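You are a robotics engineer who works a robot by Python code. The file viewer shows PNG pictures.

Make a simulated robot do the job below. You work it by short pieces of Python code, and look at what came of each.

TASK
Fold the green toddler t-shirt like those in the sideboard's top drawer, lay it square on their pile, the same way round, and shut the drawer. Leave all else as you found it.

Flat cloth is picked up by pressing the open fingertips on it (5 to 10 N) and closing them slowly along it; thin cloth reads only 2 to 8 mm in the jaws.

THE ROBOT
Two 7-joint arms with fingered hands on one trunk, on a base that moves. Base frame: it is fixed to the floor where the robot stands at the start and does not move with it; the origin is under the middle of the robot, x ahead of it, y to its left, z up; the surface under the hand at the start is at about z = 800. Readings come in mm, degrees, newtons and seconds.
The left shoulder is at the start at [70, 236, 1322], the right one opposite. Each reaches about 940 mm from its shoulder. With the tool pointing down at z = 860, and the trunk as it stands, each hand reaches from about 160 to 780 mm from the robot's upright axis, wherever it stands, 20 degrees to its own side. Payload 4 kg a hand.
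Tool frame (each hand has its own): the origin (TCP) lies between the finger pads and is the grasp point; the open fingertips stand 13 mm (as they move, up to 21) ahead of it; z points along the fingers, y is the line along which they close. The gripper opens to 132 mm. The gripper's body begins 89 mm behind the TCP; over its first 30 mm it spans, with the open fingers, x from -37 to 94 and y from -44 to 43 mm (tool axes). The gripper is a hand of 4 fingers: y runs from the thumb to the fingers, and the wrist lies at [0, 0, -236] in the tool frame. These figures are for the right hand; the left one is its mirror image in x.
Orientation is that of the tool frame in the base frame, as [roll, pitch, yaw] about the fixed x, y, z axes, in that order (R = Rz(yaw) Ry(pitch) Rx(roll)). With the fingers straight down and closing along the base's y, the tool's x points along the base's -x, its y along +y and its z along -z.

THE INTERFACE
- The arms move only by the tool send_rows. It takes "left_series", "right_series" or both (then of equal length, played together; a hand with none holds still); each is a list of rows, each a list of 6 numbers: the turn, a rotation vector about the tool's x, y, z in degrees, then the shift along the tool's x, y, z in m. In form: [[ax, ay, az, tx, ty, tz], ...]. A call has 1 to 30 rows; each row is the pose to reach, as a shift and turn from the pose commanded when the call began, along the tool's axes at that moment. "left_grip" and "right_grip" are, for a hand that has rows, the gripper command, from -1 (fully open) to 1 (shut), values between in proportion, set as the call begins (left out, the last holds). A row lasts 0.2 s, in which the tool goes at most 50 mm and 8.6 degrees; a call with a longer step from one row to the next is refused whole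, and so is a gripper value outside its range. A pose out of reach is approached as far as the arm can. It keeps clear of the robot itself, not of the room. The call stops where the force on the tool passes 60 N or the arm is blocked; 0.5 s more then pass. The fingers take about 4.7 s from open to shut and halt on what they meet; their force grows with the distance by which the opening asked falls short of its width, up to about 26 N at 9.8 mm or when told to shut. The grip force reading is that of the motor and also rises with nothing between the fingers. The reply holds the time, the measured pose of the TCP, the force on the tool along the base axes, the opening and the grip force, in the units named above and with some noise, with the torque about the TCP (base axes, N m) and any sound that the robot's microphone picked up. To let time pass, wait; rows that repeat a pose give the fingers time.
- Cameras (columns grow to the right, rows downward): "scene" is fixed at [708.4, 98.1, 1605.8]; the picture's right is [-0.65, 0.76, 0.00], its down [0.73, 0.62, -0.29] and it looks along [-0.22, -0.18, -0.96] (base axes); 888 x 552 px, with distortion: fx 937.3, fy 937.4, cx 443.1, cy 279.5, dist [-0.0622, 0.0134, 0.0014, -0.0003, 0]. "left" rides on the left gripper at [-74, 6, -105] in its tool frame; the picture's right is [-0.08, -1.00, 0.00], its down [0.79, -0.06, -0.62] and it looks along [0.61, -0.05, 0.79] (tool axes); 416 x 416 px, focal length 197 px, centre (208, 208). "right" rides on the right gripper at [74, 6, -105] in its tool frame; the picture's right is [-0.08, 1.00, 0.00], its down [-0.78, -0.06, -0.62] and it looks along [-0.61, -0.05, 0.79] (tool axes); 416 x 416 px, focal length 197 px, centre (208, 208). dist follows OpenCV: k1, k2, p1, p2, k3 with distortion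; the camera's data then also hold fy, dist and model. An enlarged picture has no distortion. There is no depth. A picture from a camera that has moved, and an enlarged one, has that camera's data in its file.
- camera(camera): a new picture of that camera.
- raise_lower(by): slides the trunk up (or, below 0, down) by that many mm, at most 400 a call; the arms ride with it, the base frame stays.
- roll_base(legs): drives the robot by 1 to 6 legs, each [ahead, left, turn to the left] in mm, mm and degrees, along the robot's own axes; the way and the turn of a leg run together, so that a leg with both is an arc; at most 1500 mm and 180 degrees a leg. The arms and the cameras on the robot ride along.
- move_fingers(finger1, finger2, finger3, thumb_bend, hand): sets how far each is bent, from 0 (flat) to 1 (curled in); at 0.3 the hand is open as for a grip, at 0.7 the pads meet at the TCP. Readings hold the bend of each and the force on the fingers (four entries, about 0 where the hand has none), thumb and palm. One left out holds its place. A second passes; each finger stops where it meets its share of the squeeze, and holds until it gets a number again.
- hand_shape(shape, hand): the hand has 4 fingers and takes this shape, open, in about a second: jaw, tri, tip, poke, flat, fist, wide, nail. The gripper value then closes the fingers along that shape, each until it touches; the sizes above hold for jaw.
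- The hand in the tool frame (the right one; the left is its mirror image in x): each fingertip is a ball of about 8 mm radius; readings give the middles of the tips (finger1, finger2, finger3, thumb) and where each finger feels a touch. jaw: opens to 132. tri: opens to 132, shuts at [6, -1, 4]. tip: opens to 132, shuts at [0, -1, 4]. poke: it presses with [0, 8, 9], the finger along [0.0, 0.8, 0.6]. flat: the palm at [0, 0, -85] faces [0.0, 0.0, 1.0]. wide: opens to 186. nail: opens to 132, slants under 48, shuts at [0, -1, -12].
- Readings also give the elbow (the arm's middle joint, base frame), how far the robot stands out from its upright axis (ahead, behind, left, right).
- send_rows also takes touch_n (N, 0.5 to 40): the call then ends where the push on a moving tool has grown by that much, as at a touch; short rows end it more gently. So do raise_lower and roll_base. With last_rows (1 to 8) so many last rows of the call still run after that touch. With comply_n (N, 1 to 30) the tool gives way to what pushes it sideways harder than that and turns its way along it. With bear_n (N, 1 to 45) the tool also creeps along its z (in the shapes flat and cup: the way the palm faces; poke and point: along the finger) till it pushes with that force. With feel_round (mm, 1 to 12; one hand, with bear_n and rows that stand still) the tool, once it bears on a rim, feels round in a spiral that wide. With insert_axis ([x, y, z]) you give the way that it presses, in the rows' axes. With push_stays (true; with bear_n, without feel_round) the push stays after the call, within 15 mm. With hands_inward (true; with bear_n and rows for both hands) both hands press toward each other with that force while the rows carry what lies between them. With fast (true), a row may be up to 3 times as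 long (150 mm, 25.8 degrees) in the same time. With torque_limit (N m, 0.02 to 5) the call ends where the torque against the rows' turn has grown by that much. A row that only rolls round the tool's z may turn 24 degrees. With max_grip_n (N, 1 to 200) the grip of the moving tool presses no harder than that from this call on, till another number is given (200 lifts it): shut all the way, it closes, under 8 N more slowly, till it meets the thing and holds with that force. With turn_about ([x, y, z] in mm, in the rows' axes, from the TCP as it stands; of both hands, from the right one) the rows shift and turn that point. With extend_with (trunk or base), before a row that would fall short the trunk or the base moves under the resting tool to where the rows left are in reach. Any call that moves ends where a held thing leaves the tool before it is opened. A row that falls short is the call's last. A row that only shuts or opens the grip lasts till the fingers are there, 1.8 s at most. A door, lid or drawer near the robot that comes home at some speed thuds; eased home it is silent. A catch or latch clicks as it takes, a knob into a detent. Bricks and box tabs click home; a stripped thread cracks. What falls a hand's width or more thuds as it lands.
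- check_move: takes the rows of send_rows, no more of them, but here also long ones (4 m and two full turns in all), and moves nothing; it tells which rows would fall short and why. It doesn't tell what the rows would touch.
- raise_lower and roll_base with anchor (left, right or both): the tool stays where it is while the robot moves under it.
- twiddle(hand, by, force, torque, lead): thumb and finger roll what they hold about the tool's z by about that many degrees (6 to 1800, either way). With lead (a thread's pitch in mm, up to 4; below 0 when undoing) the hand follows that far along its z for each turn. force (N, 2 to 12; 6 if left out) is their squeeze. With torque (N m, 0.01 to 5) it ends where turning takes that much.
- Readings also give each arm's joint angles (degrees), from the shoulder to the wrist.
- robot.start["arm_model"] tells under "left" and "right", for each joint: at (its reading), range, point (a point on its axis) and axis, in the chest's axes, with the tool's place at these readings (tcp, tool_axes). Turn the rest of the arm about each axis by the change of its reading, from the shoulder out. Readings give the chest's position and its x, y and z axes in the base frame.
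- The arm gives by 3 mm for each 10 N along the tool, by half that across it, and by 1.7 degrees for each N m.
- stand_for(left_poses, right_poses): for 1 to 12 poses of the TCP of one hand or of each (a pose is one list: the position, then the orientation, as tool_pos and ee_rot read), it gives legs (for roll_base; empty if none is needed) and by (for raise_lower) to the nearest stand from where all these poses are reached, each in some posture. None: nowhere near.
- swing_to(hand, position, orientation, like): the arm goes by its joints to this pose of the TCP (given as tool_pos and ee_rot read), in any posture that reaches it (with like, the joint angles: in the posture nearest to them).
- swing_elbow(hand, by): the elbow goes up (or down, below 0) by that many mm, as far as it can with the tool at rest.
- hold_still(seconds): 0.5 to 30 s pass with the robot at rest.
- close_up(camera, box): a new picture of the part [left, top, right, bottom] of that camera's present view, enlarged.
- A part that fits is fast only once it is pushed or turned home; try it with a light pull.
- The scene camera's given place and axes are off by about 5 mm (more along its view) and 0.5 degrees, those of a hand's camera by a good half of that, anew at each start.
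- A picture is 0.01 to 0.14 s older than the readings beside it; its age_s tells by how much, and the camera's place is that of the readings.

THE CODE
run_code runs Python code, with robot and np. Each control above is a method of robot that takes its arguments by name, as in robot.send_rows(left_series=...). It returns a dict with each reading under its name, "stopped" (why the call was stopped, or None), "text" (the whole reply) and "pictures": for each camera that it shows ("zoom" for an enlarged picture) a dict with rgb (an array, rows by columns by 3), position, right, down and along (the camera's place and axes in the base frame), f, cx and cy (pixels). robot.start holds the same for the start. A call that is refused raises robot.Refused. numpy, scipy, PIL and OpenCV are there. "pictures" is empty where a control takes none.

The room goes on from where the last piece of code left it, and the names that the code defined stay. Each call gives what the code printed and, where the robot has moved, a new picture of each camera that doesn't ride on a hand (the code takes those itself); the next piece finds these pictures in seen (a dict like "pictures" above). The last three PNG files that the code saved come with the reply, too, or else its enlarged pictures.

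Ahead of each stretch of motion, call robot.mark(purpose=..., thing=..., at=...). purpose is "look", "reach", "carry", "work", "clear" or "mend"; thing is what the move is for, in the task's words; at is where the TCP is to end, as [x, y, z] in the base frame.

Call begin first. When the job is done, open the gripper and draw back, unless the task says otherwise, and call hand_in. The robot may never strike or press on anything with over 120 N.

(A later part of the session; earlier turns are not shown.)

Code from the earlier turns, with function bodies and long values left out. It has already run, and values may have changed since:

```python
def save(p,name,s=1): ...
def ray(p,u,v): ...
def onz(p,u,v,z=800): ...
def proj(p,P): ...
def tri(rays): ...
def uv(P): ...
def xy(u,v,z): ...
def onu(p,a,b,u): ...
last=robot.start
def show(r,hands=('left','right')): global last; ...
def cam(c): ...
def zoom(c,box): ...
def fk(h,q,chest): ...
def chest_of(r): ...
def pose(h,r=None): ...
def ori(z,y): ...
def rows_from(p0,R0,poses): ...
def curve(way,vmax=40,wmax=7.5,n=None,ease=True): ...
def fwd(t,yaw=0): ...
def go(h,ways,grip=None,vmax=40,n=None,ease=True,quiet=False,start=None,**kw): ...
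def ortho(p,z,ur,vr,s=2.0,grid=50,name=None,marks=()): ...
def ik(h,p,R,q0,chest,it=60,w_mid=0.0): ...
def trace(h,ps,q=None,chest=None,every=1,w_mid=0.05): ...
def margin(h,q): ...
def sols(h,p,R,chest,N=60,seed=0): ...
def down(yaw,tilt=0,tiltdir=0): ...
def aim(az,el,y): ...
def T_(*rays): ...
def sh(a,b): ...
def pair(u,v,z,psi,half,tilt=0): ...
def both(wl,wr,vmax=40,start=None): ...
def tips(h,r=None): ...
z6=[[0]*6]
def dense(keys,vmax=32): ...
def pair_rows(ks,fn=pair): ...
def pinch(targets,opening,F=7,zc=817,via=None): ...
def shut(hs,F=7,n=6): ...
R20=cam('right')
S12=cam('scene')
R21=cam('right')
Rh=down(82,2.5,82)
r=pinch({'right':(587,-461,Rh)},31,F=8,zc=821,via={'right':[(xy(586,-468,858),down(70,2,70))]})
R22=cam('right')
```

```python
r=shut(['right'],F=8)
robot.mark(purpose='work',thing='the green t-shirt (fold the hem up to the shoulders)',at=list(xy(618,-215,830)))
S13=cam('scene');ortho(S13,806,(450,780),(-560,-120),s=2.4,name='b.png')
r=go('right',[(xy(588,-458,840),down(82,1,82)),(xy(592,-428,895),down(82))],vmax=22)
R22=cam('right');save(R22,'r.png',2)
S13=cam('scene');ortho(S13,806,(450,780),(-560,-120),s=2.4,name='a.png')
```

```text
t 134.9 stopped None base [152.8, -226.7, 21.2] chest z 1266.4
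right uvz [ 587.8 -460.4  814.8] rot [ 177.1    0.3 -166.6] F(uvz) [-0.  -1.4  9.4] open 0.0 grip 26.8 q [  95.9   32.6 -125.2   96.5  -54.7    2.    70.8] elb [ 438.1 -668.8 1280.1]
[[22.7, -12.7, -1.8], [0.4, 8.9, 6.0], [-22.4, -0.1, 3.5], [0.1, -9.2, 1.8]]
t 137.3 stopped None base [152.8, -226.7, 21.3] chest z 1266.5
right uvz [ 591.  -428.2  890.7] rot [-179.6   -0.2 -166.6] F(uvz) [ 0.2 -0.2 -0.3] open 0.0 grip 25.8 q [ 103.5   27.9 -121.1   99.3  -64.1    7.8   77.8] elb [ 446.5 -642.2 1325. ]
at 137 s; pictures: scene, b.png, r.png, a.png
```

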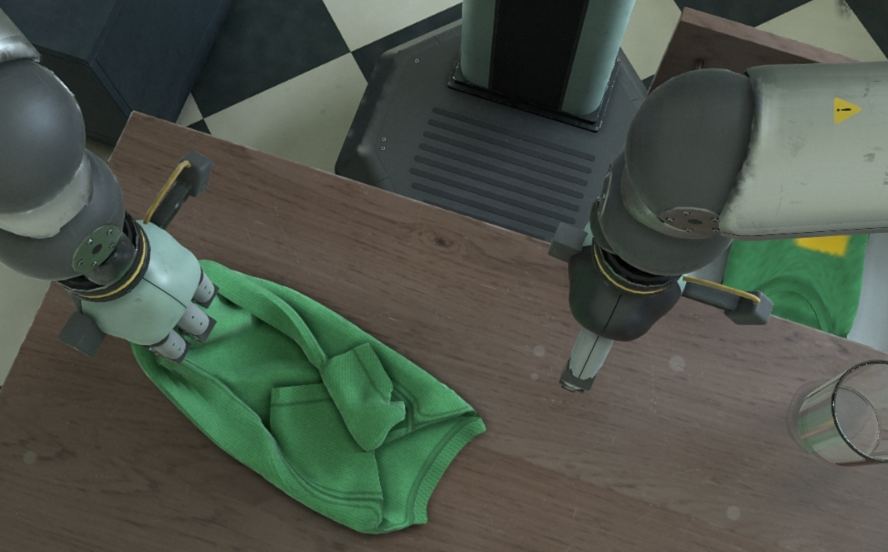

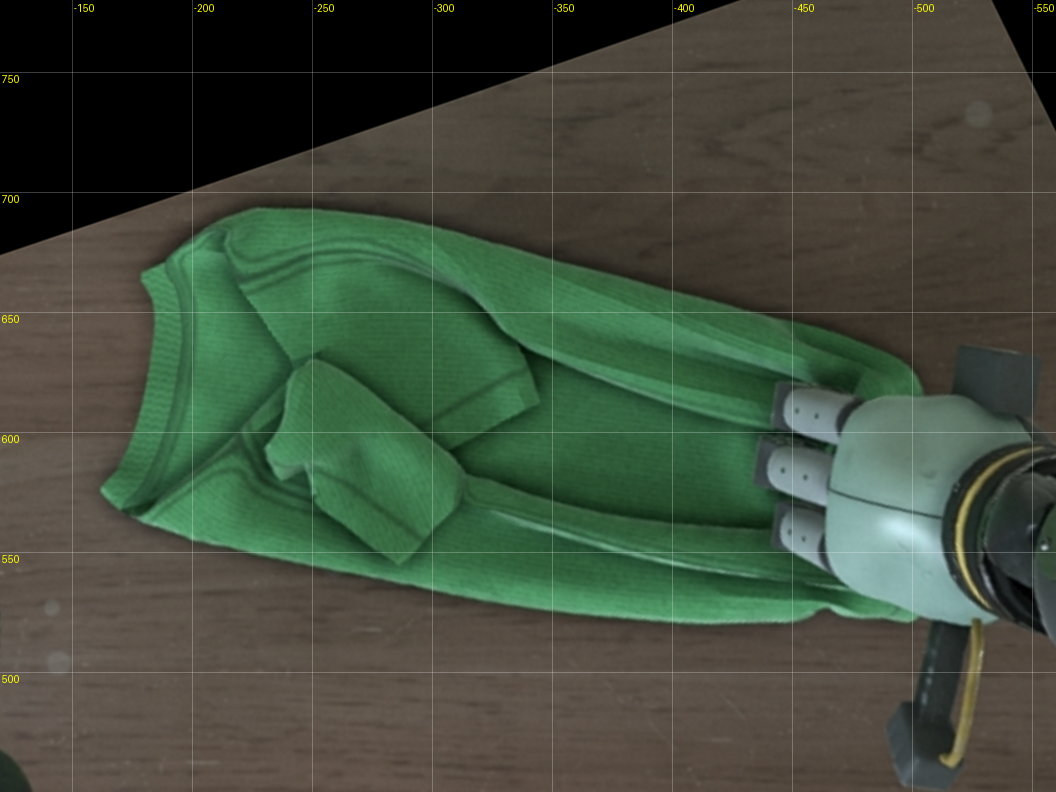

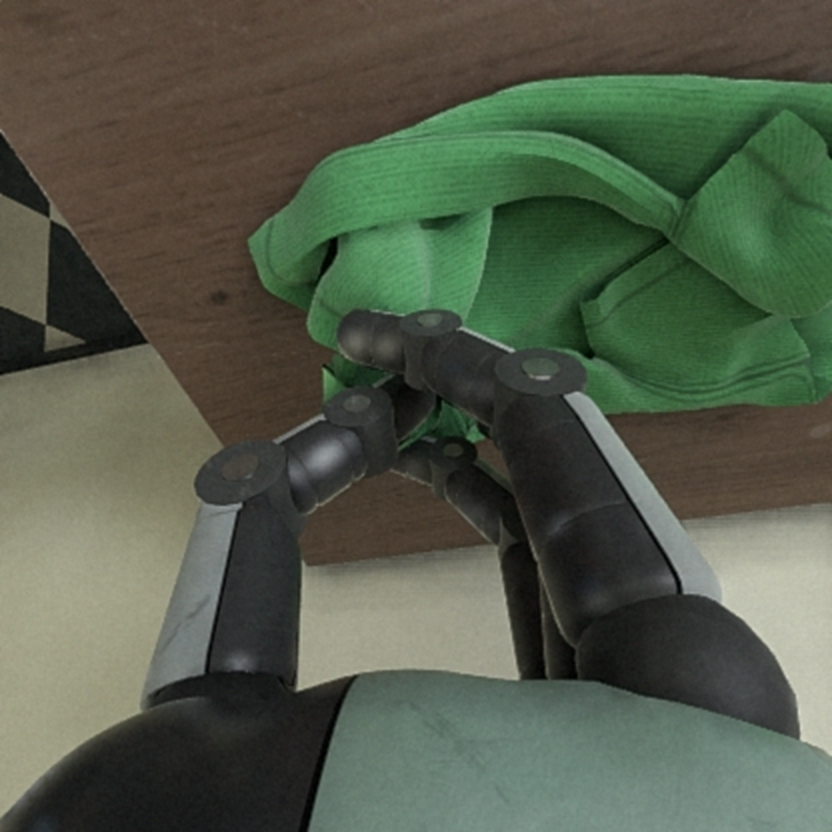

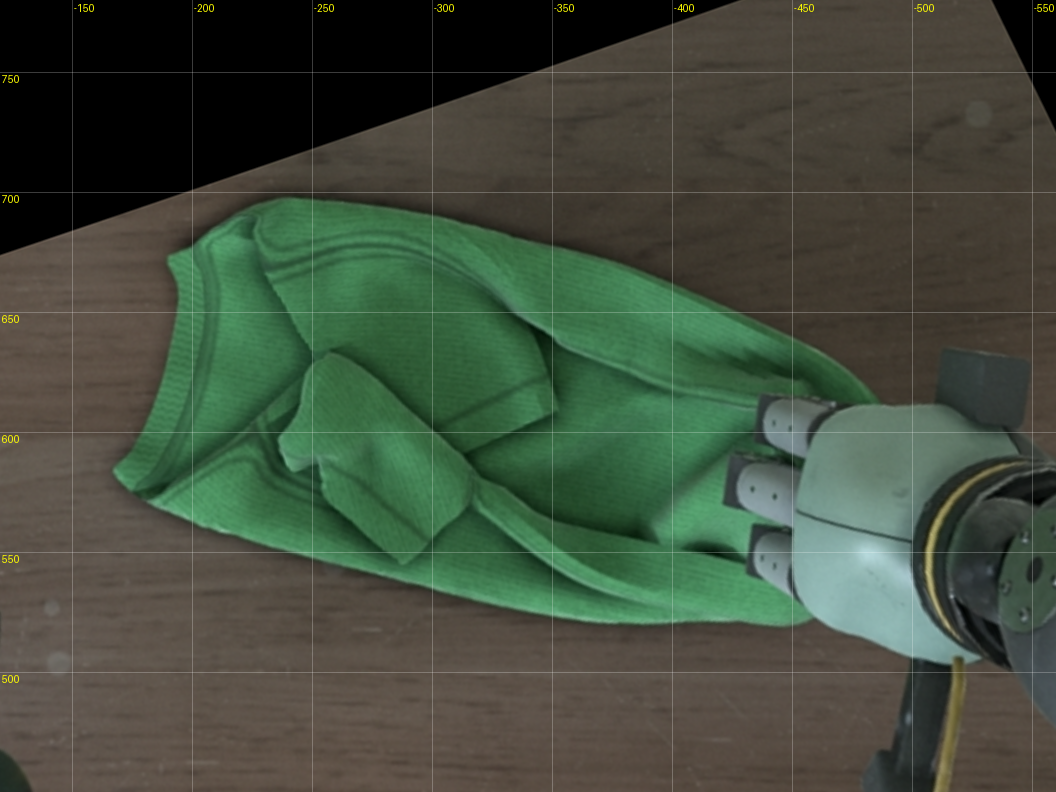

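```python
L22=cam('left');save(L22,'l.png',2)
q=proj(L22,xy(590,-430,840))[0];print(q)
zo=zoom('left',[q[0]-55,q[1]-60,q[0]+55,q[1]+50]);save(zo,'a.png',2.2)
zq=zoom('right',[110,30,290,230]);save(zq,'b.png',2.2)
```

```text
[269.8 324.3]
at 137 s; pictures: l.png, a.png, b.png
```

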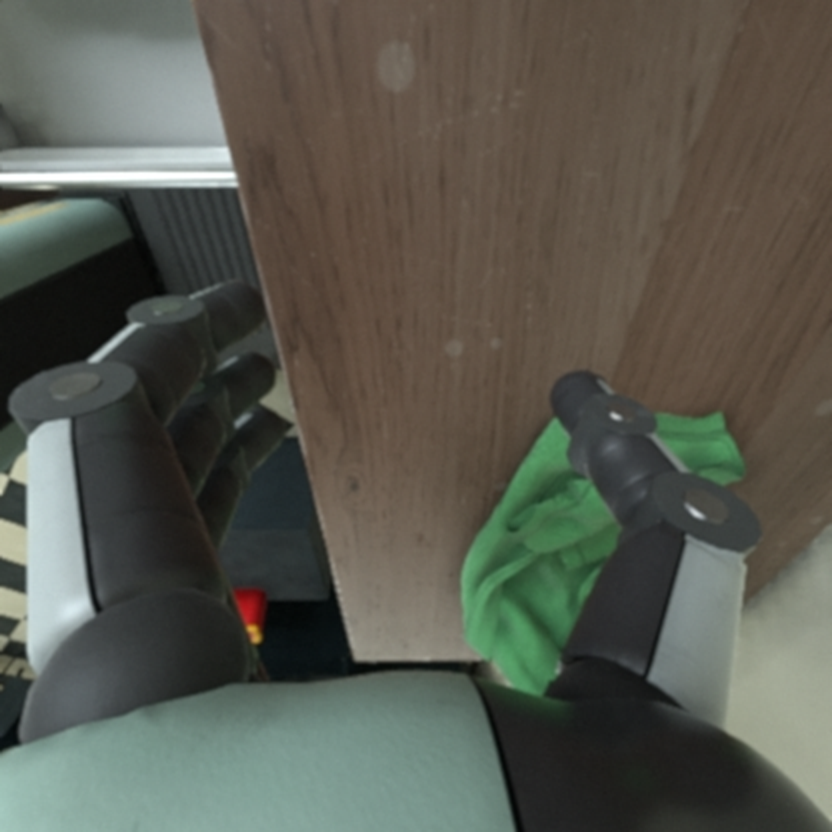

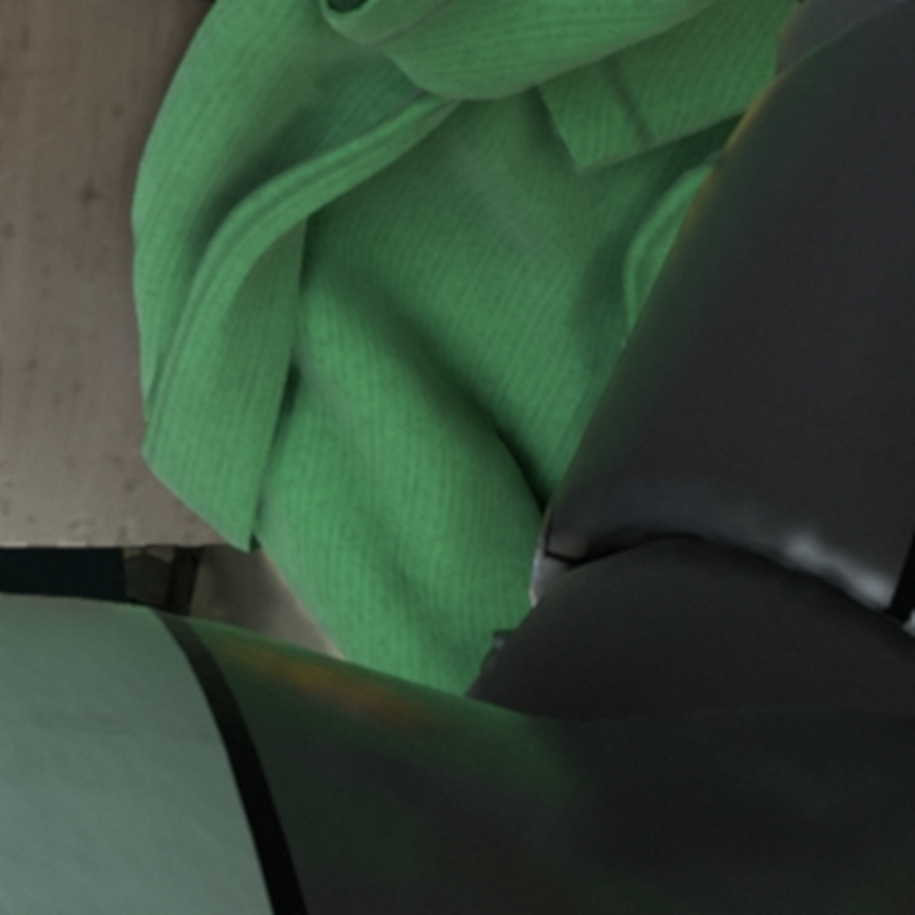

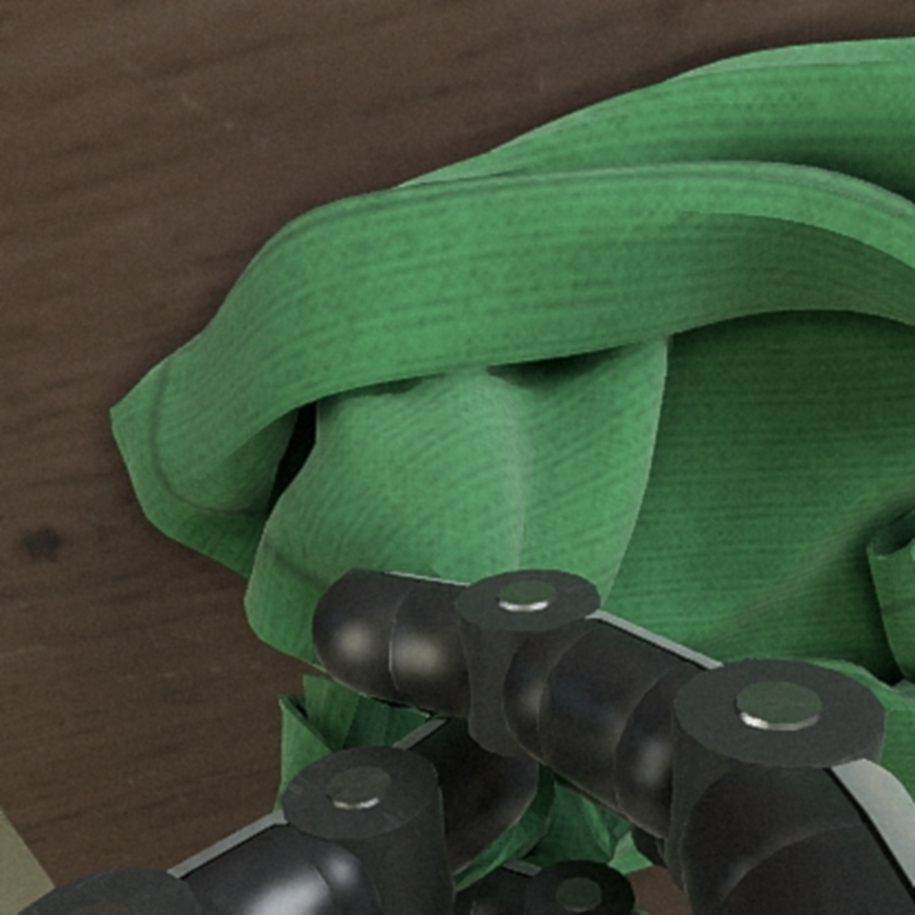

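```python
w=[(xy(594,-388,912),down(81)),(xy(600,-335,921),down(80)),(xy(609,-278,897),down(79)),(xy(616,-243,848),down(79))]
c=robot.check_move(right_series=rows_from(*pose('right'),curve([pose('right')]+w,vmax=24)))['text'];print(c.split('\n')[0])
r=go('right',w,vmax=24)
R23=cam('right');save(R23,'r.png',2)
S14=cam('scene');ortho(S14,810,(450,780),(-560,-120),s=2.4,name='a.png')
L23=cam('left');save(L23,'l.png',2)
```

```text
every row is in reach
t 140.3 stopped None base [152.8, -226.7, 21.2] chest z 1265.2
right uvz [ 616.3 -242.6  848.6] rot [ 180.     0.  -169.6] F(uvz) [-0.  -0.6  0.1] open 0.0 grip 26.2 q [  94.2   -0.9 -117.8   73.   -64.3   11.7   86.6] elb [ 478.4 -470.  1275.9]
at 140 s; pictures: scene, r.png, a.png, l.png
```

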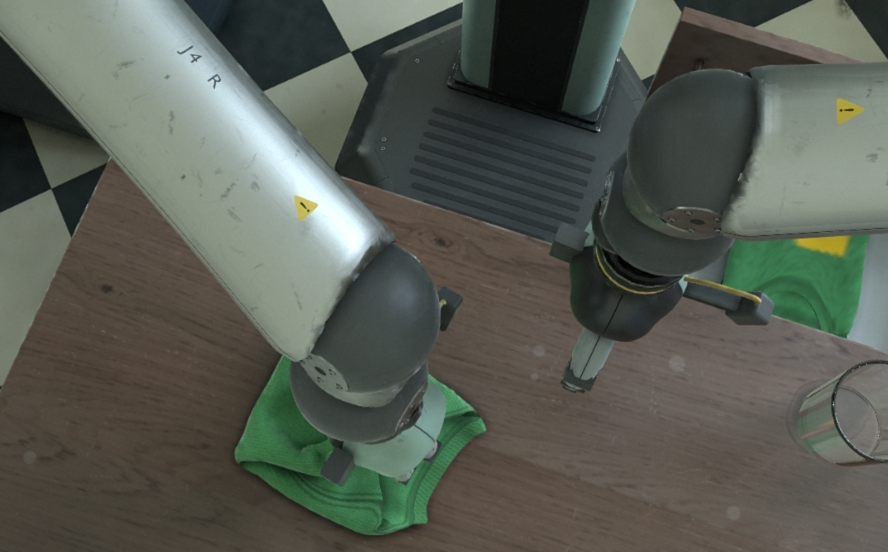

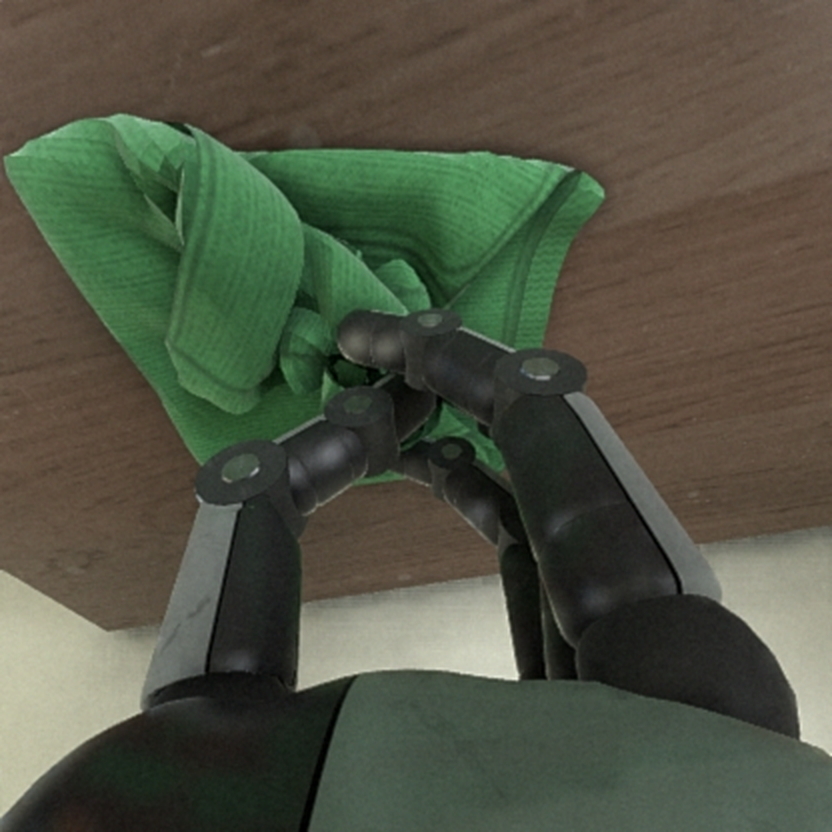

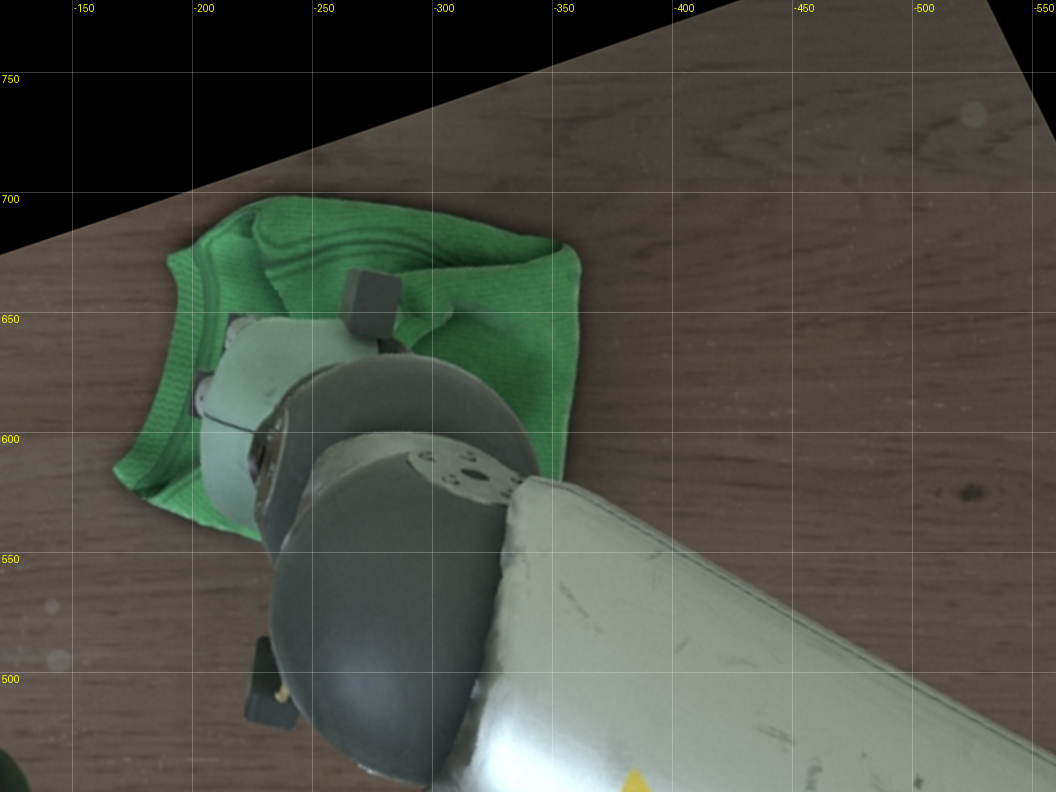

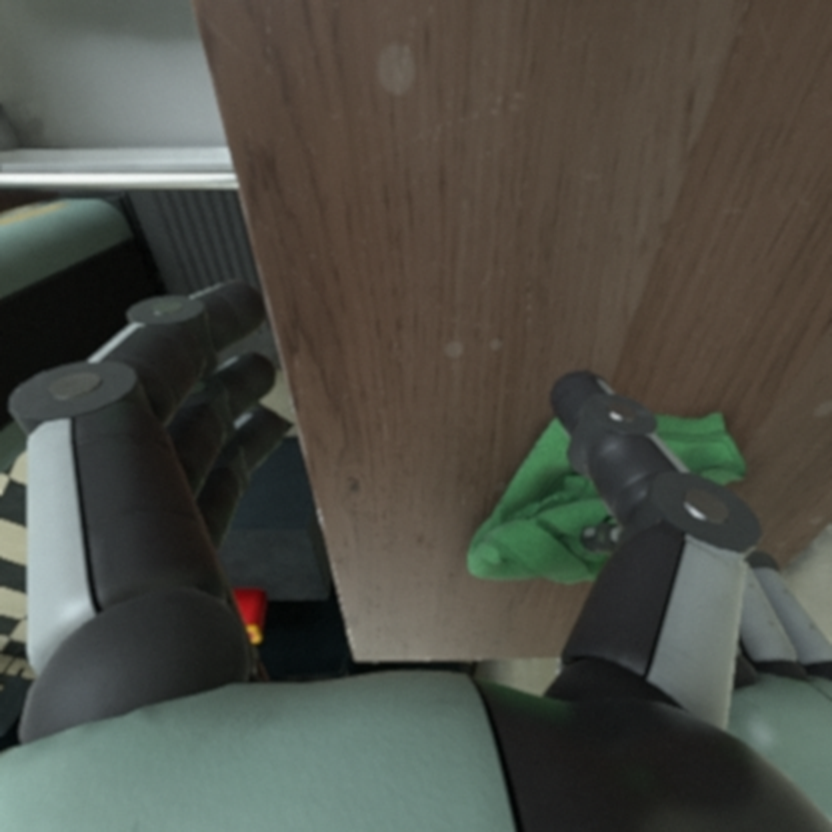

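```python
ortho(R23,812,(490,730),(-400,-140),s=3.5,name='b.png',marks=[t[:2] for t in tips('right')])
zr=zoom('right',[0,40,200,240]);save(zr,'a.png',2.4)
zs=zoom('scene',[225,345,400,545]);save(zs,'c.png',1.4)
```

```text
at 140 s; pictures: b.png, a.png, c.png
```

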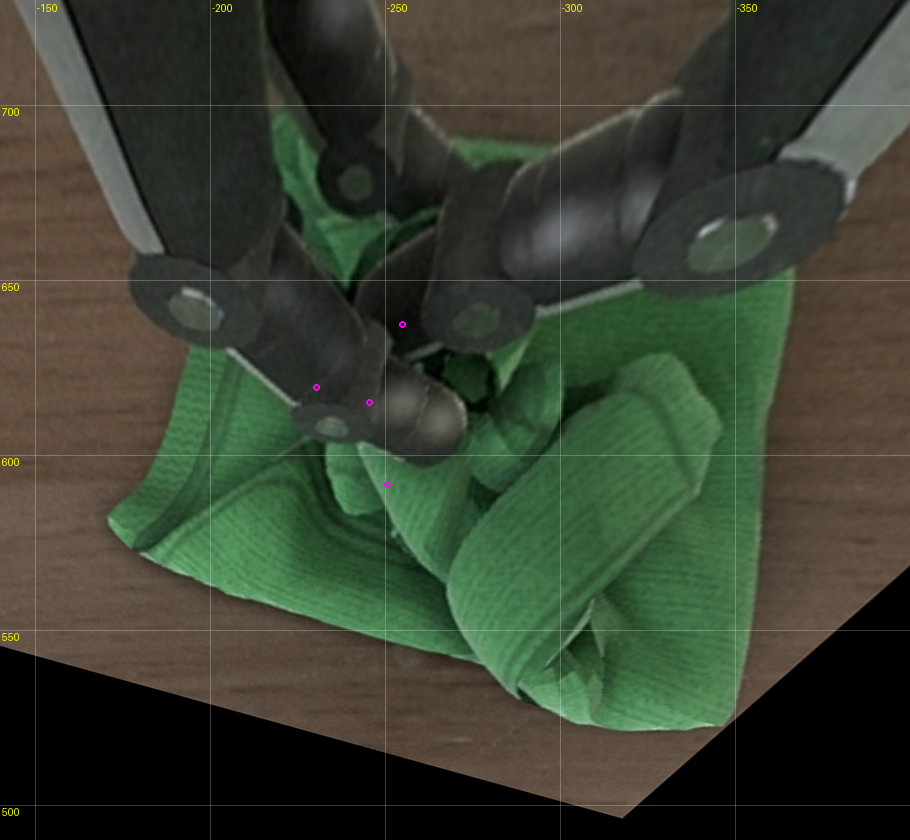

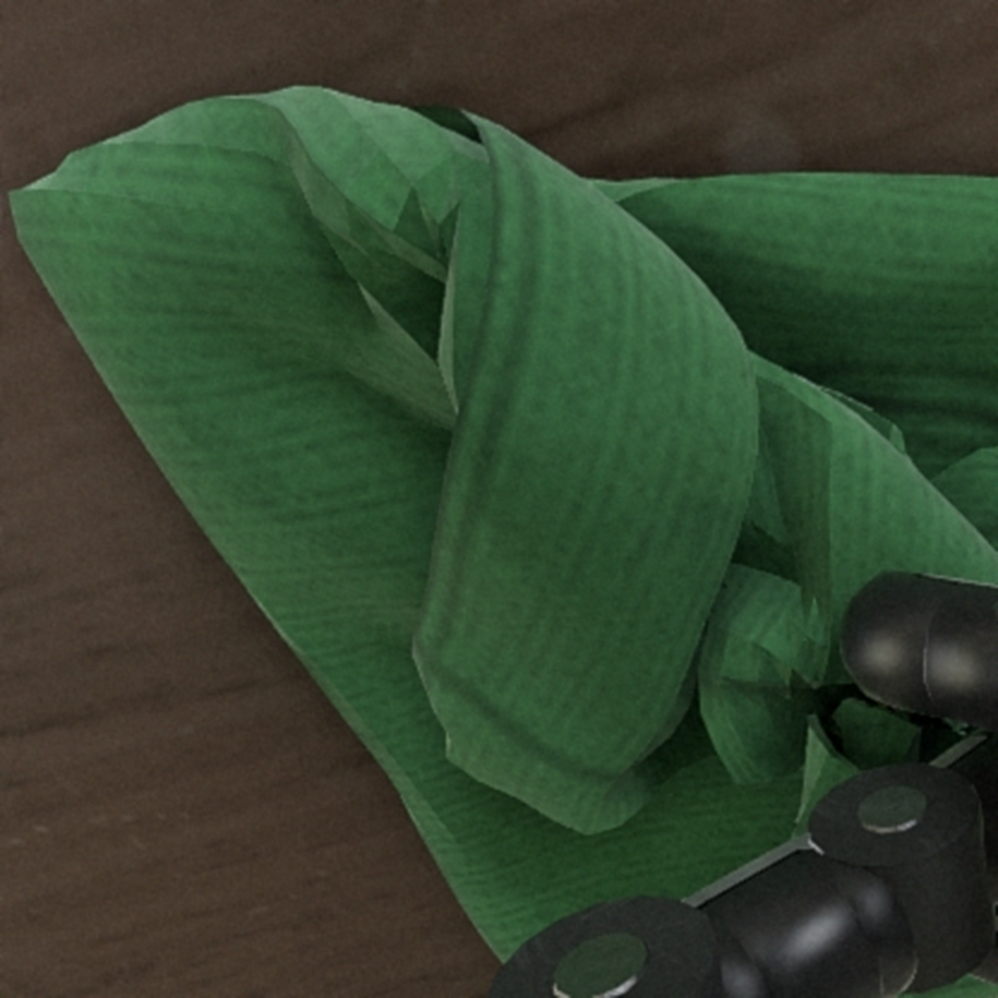

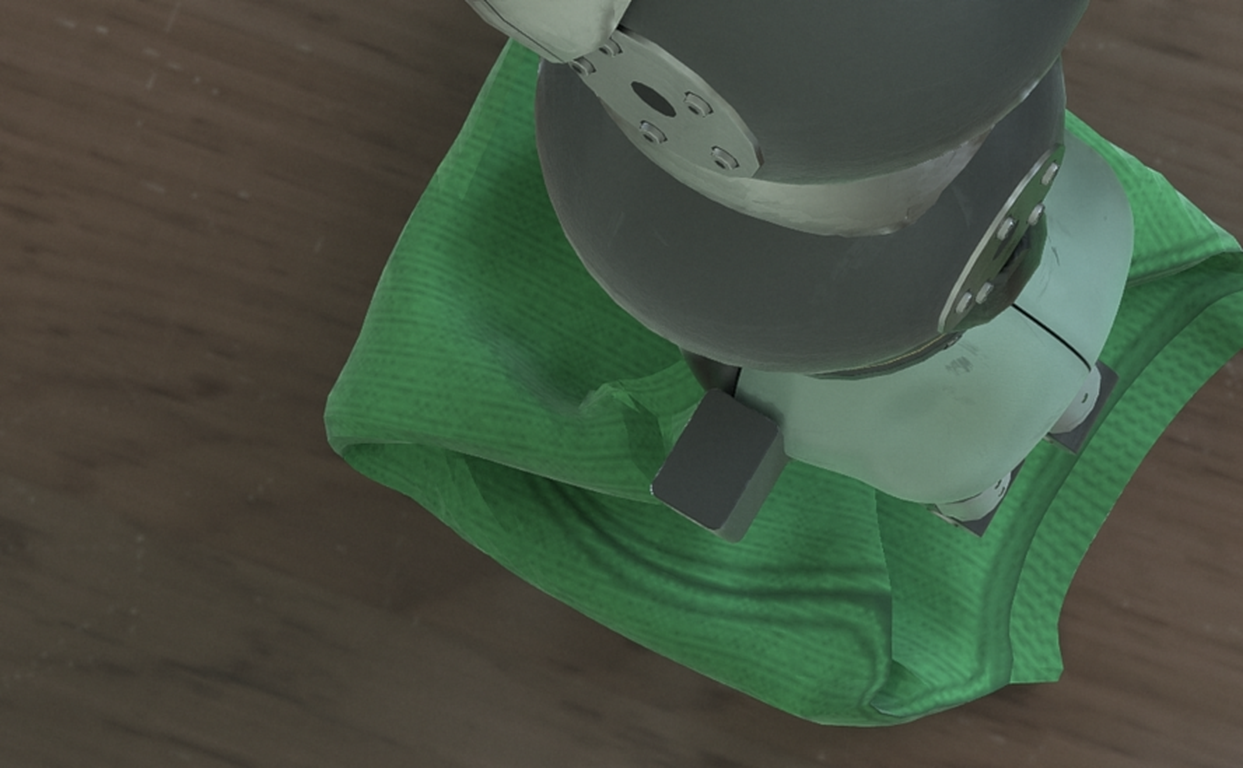

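```python
r=go('right',[(xy(618,-233,836),down(79))],vmax=10)
r=robot.send_rows(right_series=z6,right_grip=1-34/66);show(r,['right'])
R24=cam('right');save(R24,'r.png',2)
r=go('right',[(xy(622,-210,836),down(79)),(xy(626,-186,842),down(79)),(xy(622,-185,875),down(75)),(xy(585,-330,895),down(55)),(xy(560,-430,890),down(40))],vmax=28)
S15=cam('scene');ortho(S15,815,(490,730),(-400,-140),s=3.5,name='a.png')
zs=zoom('scene',[225,310,500,545]);save(zs,'c.png',1.4)
```

```text
t 141.6 stopped None base [152.8, -226.7, 21.2] chest z 1265.2
right uvz [ 617.7 -232.7  835.4] rot [-179.9    0.  -169.6] F(uvz) [ 0.1 -0.8  0.5] open 0.0 grip 26.0 q [  92.6   -3.1 -118.4   69.8  -63.7   11.7   85.9] elb [ 478.1 -457.1 1266. ]
t 142.9 stopped None base [152.8, -226.7, 21.2] chest z 1265.2
right uvz [ 617.8 -232.6  835.4] rot [ 180.     0.  -169.6] F(uvz) [ 0.4 -0.4  0.3] open 35.5 grip 0.0 q [  92.6   -3.1 -118.4   69.8  -63.7   11.7   85.9] elb [ 477.9 -457.9 1266. ]
t 146.2 stopped None base [152.8, -226.7, 21.3] chest z 1264.5
right uvz [ 560.3 -431.7  889.8] rot [179.7  -0.3 151.5] F(uvz) [ 0.4 -0.5 -0.1] open 34.4 grip 0.1 q [  98.    33.9 -112.1  106.   -70.8    1.6  120.8] elb [ 434.5 -672.9 1295.9]
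at 146 s; pictures: scene, r.png, a.png, c.png
```

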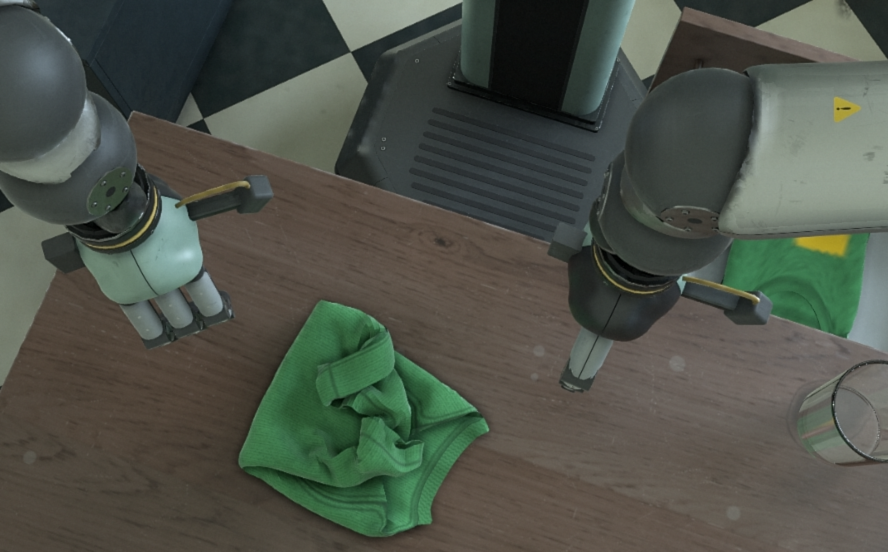

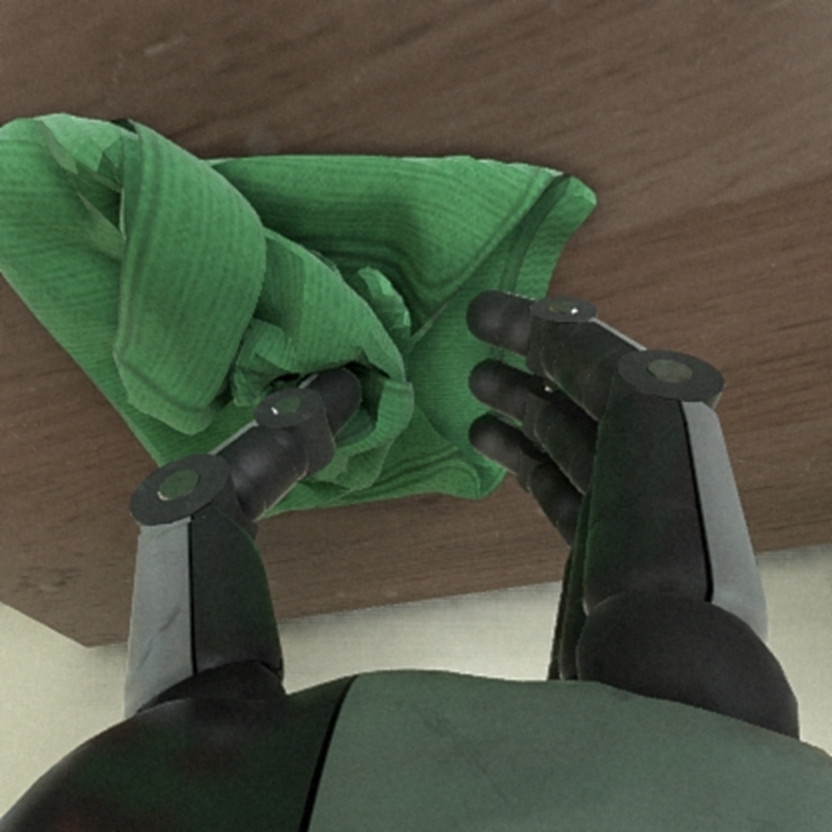

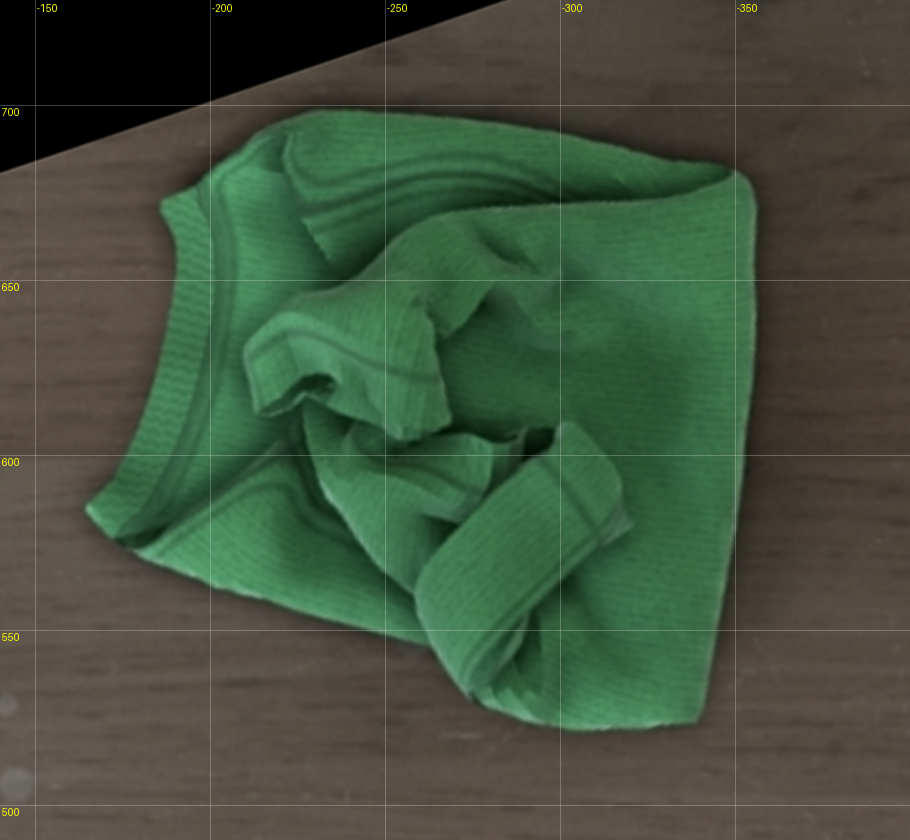

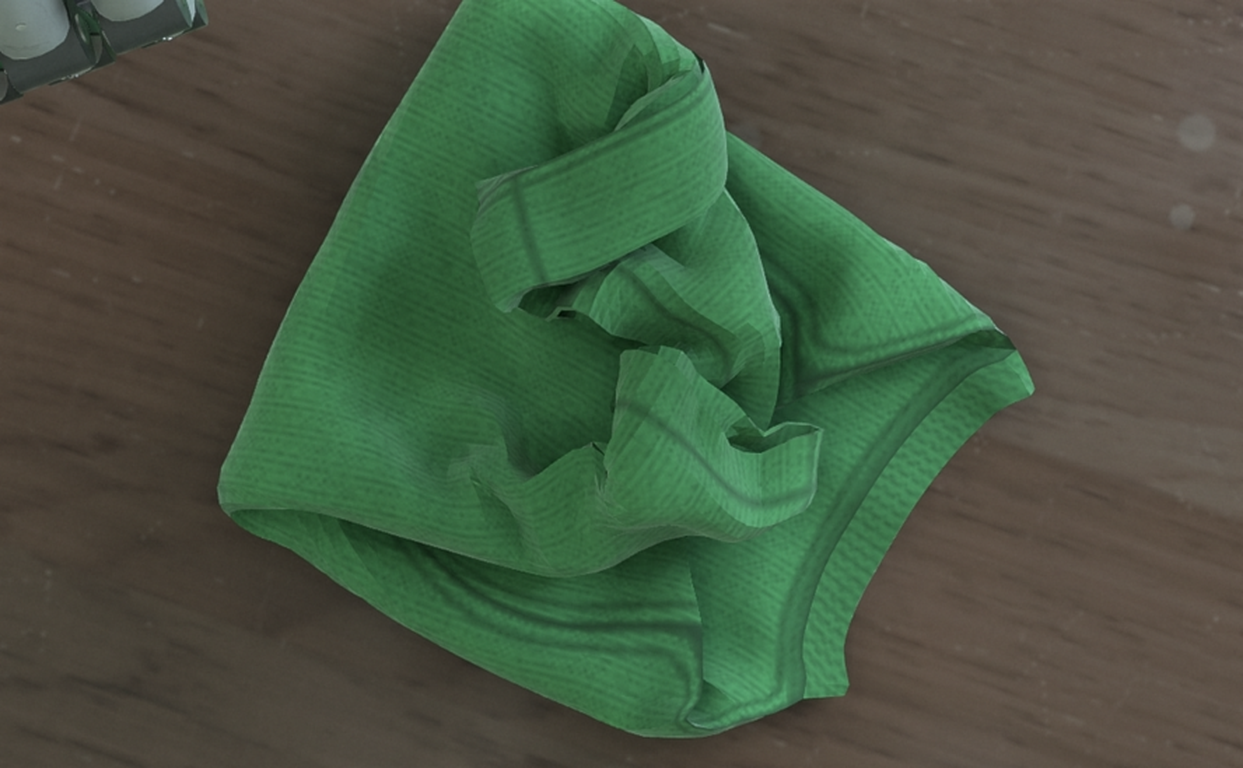

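```python
Rp=down(84,4,84)
wl=[(xy(545,-215,892),down(135)),(xy(608,-345,872),down(90,3,90)),(xy(611,-352,842),Rp),(xy(612,-344,828),Rp)]
wr=[(xy(510,-490,935),down(80)),(xy(440,-520,1000),down(135))]
a=both(wl,wr,vmax=30);c=robot.check_move(**a)['text'];print(len(a['left_series']),c.split('\n')[0])
if c.startswith('every'):
    robot.mark(purpose='reach',thing='the folded t-shirt (its middle fold)',at=list(xy(612,-344,818)))
    r=robot.send_rows(**a,left_grip=1-30/66,right_grip=-1);show(r)
    L25=cam('left');save(L25,'l.png',2);R25=cam('right');save(R25,'r.png',2)
    ortho(L25,812,(500,720),(-420,-220),s=3.5,name='a.png',marks=[t[:2] for t in tips('left')])
```

```text
15 every row is in reach
t 149.7 stopped None base [152.8, -226.6, 21.2] chest z 1266.3
left uvz [ 612.1 -344.3  827.2] rot [ 175.7    0.  -164.5] F(uvz) [-0.1 -0.2  0. ] open 30.5 grip 0.0 q [  91.6  -14.6 -123.    58.9  -65.3   16.3 -109.2] elb [ 462.6 -145.8 1258. ]
right uvz [ 439.5 -520.  1001. ] rot [-179.8    0.  -113.5] F(uvz) [ 0.2 -0.1 -0.2] open 131.2 grip 0.0 q [ 123.9   55.2 -119.2  137.9  -76.    11.7   34.1] elb [ 323.5 -772.3 1377.1]
at 150 s; pictures: scene, l.png, r.png, a.png
```

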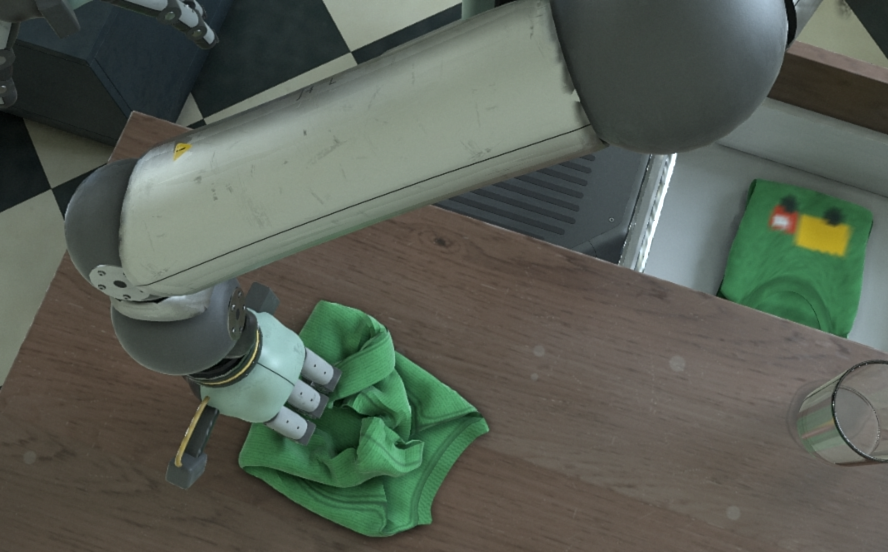

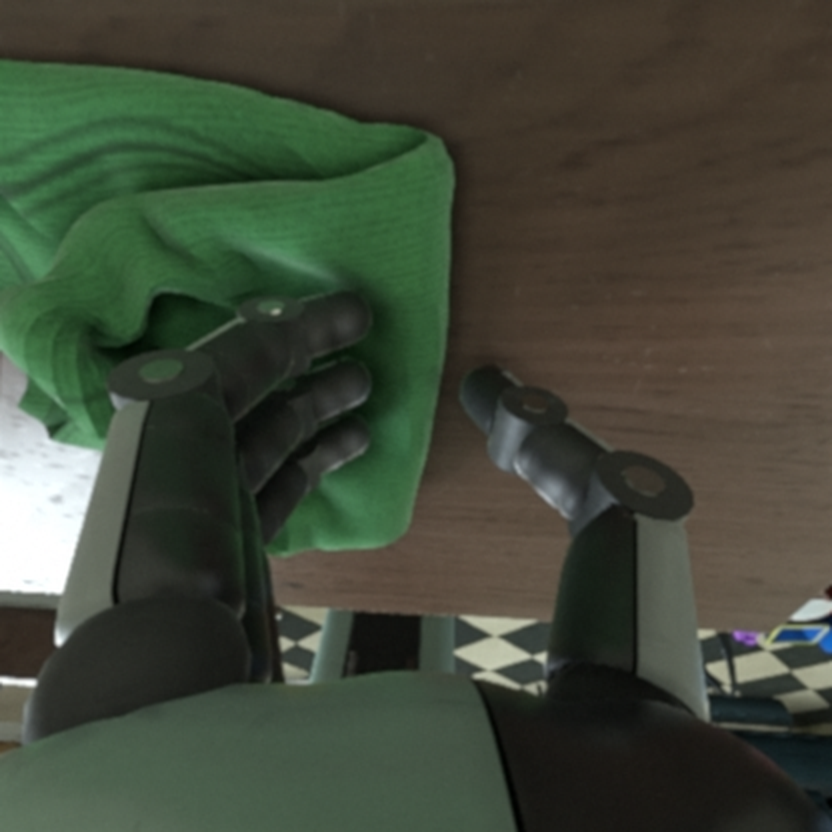

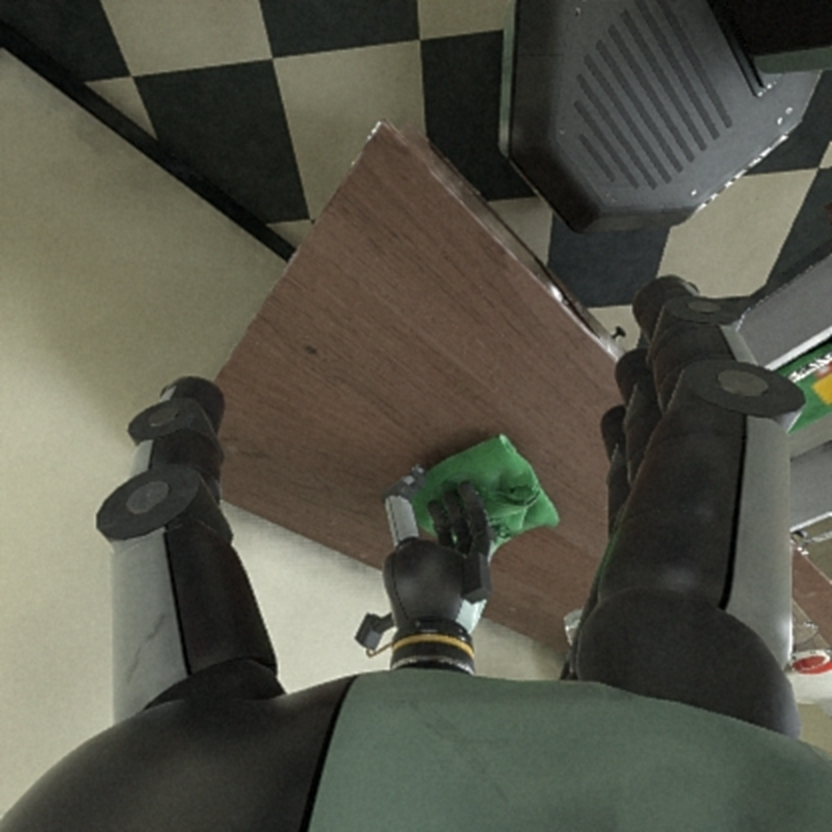

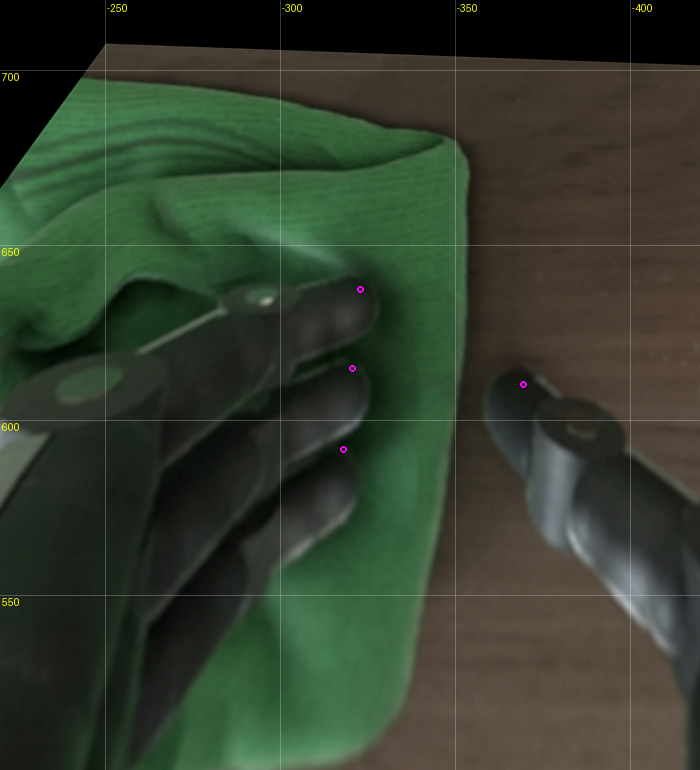

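```python
p0,R0=pose('left')
ps=[(xy(612,-342,822),Rp)]+[(xy(612,-341,819),Rp)]*5
r=robot.send_rows(left_series=rows_from(p0,R0,ps),bear_n=7);show(r,['left']);print(tips('left'),uv(r['left_wrist_torque'])*1000)
r=robot.send_rows(left_series=z6*6,left_grip=0.97,bear_n=7);show(r,['left']);print(r['left_fingertips'],r['left_bend'],r['left_finger forces'])
L26=cam('left');save(L26,'l.png',2)
zt=zoom('right',[185,205,295,315]);save(zt,'a.png',2)
```

```text
t 151.4 stopped None base [152.8, -226.7, 21.2] chest z 1266.2
left uvz [ 612.1 -341.5  815.3] rot [ 175.9    0.4 -164.5] F(uvz) [-0.6 -1.3  7. ] open 29.6 grip 0.1 q [  90.4  -14.3 -123.7   58.7  -64.1   15.3 -109.3] elb [ 463.4 -144.1 1251. ]
[[ 637.5 -321.4  811.8]
 [ 613.8 -319.7  811.7]
 [ 591.5 -316.9  812. ]
 [ 610.2 -366.7  809.8]] [158.3 -62.    0. ]
t 154.7 stopped None base [152.8, -226.7, 21.2] chest z 1266.2
left uvz [ 613.3 -342.1  815.3] rot [ 176.     0.2 -164.8] F(uvz) [ 0.8 -0.6  6.2] open 0.0 grip 25.7 q [  90.3  -14.5 -123.9   58.1  -64.1   15.8 -109.9] elb [ 463.3 -144.9 1251.1]
[[-23.3, -4.6, 0.2], [-0.2, 11.5, 6.4], [23.0, -10.3, -1.5], [0.0, -6.5, 2.9]] [0.76, 0.68, 0.78, 0.7] [0.0, 0.1, 0.0, 0.0, 0.0, 0.0]
at 155 s; pictures: scene, l.png, a.png
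```

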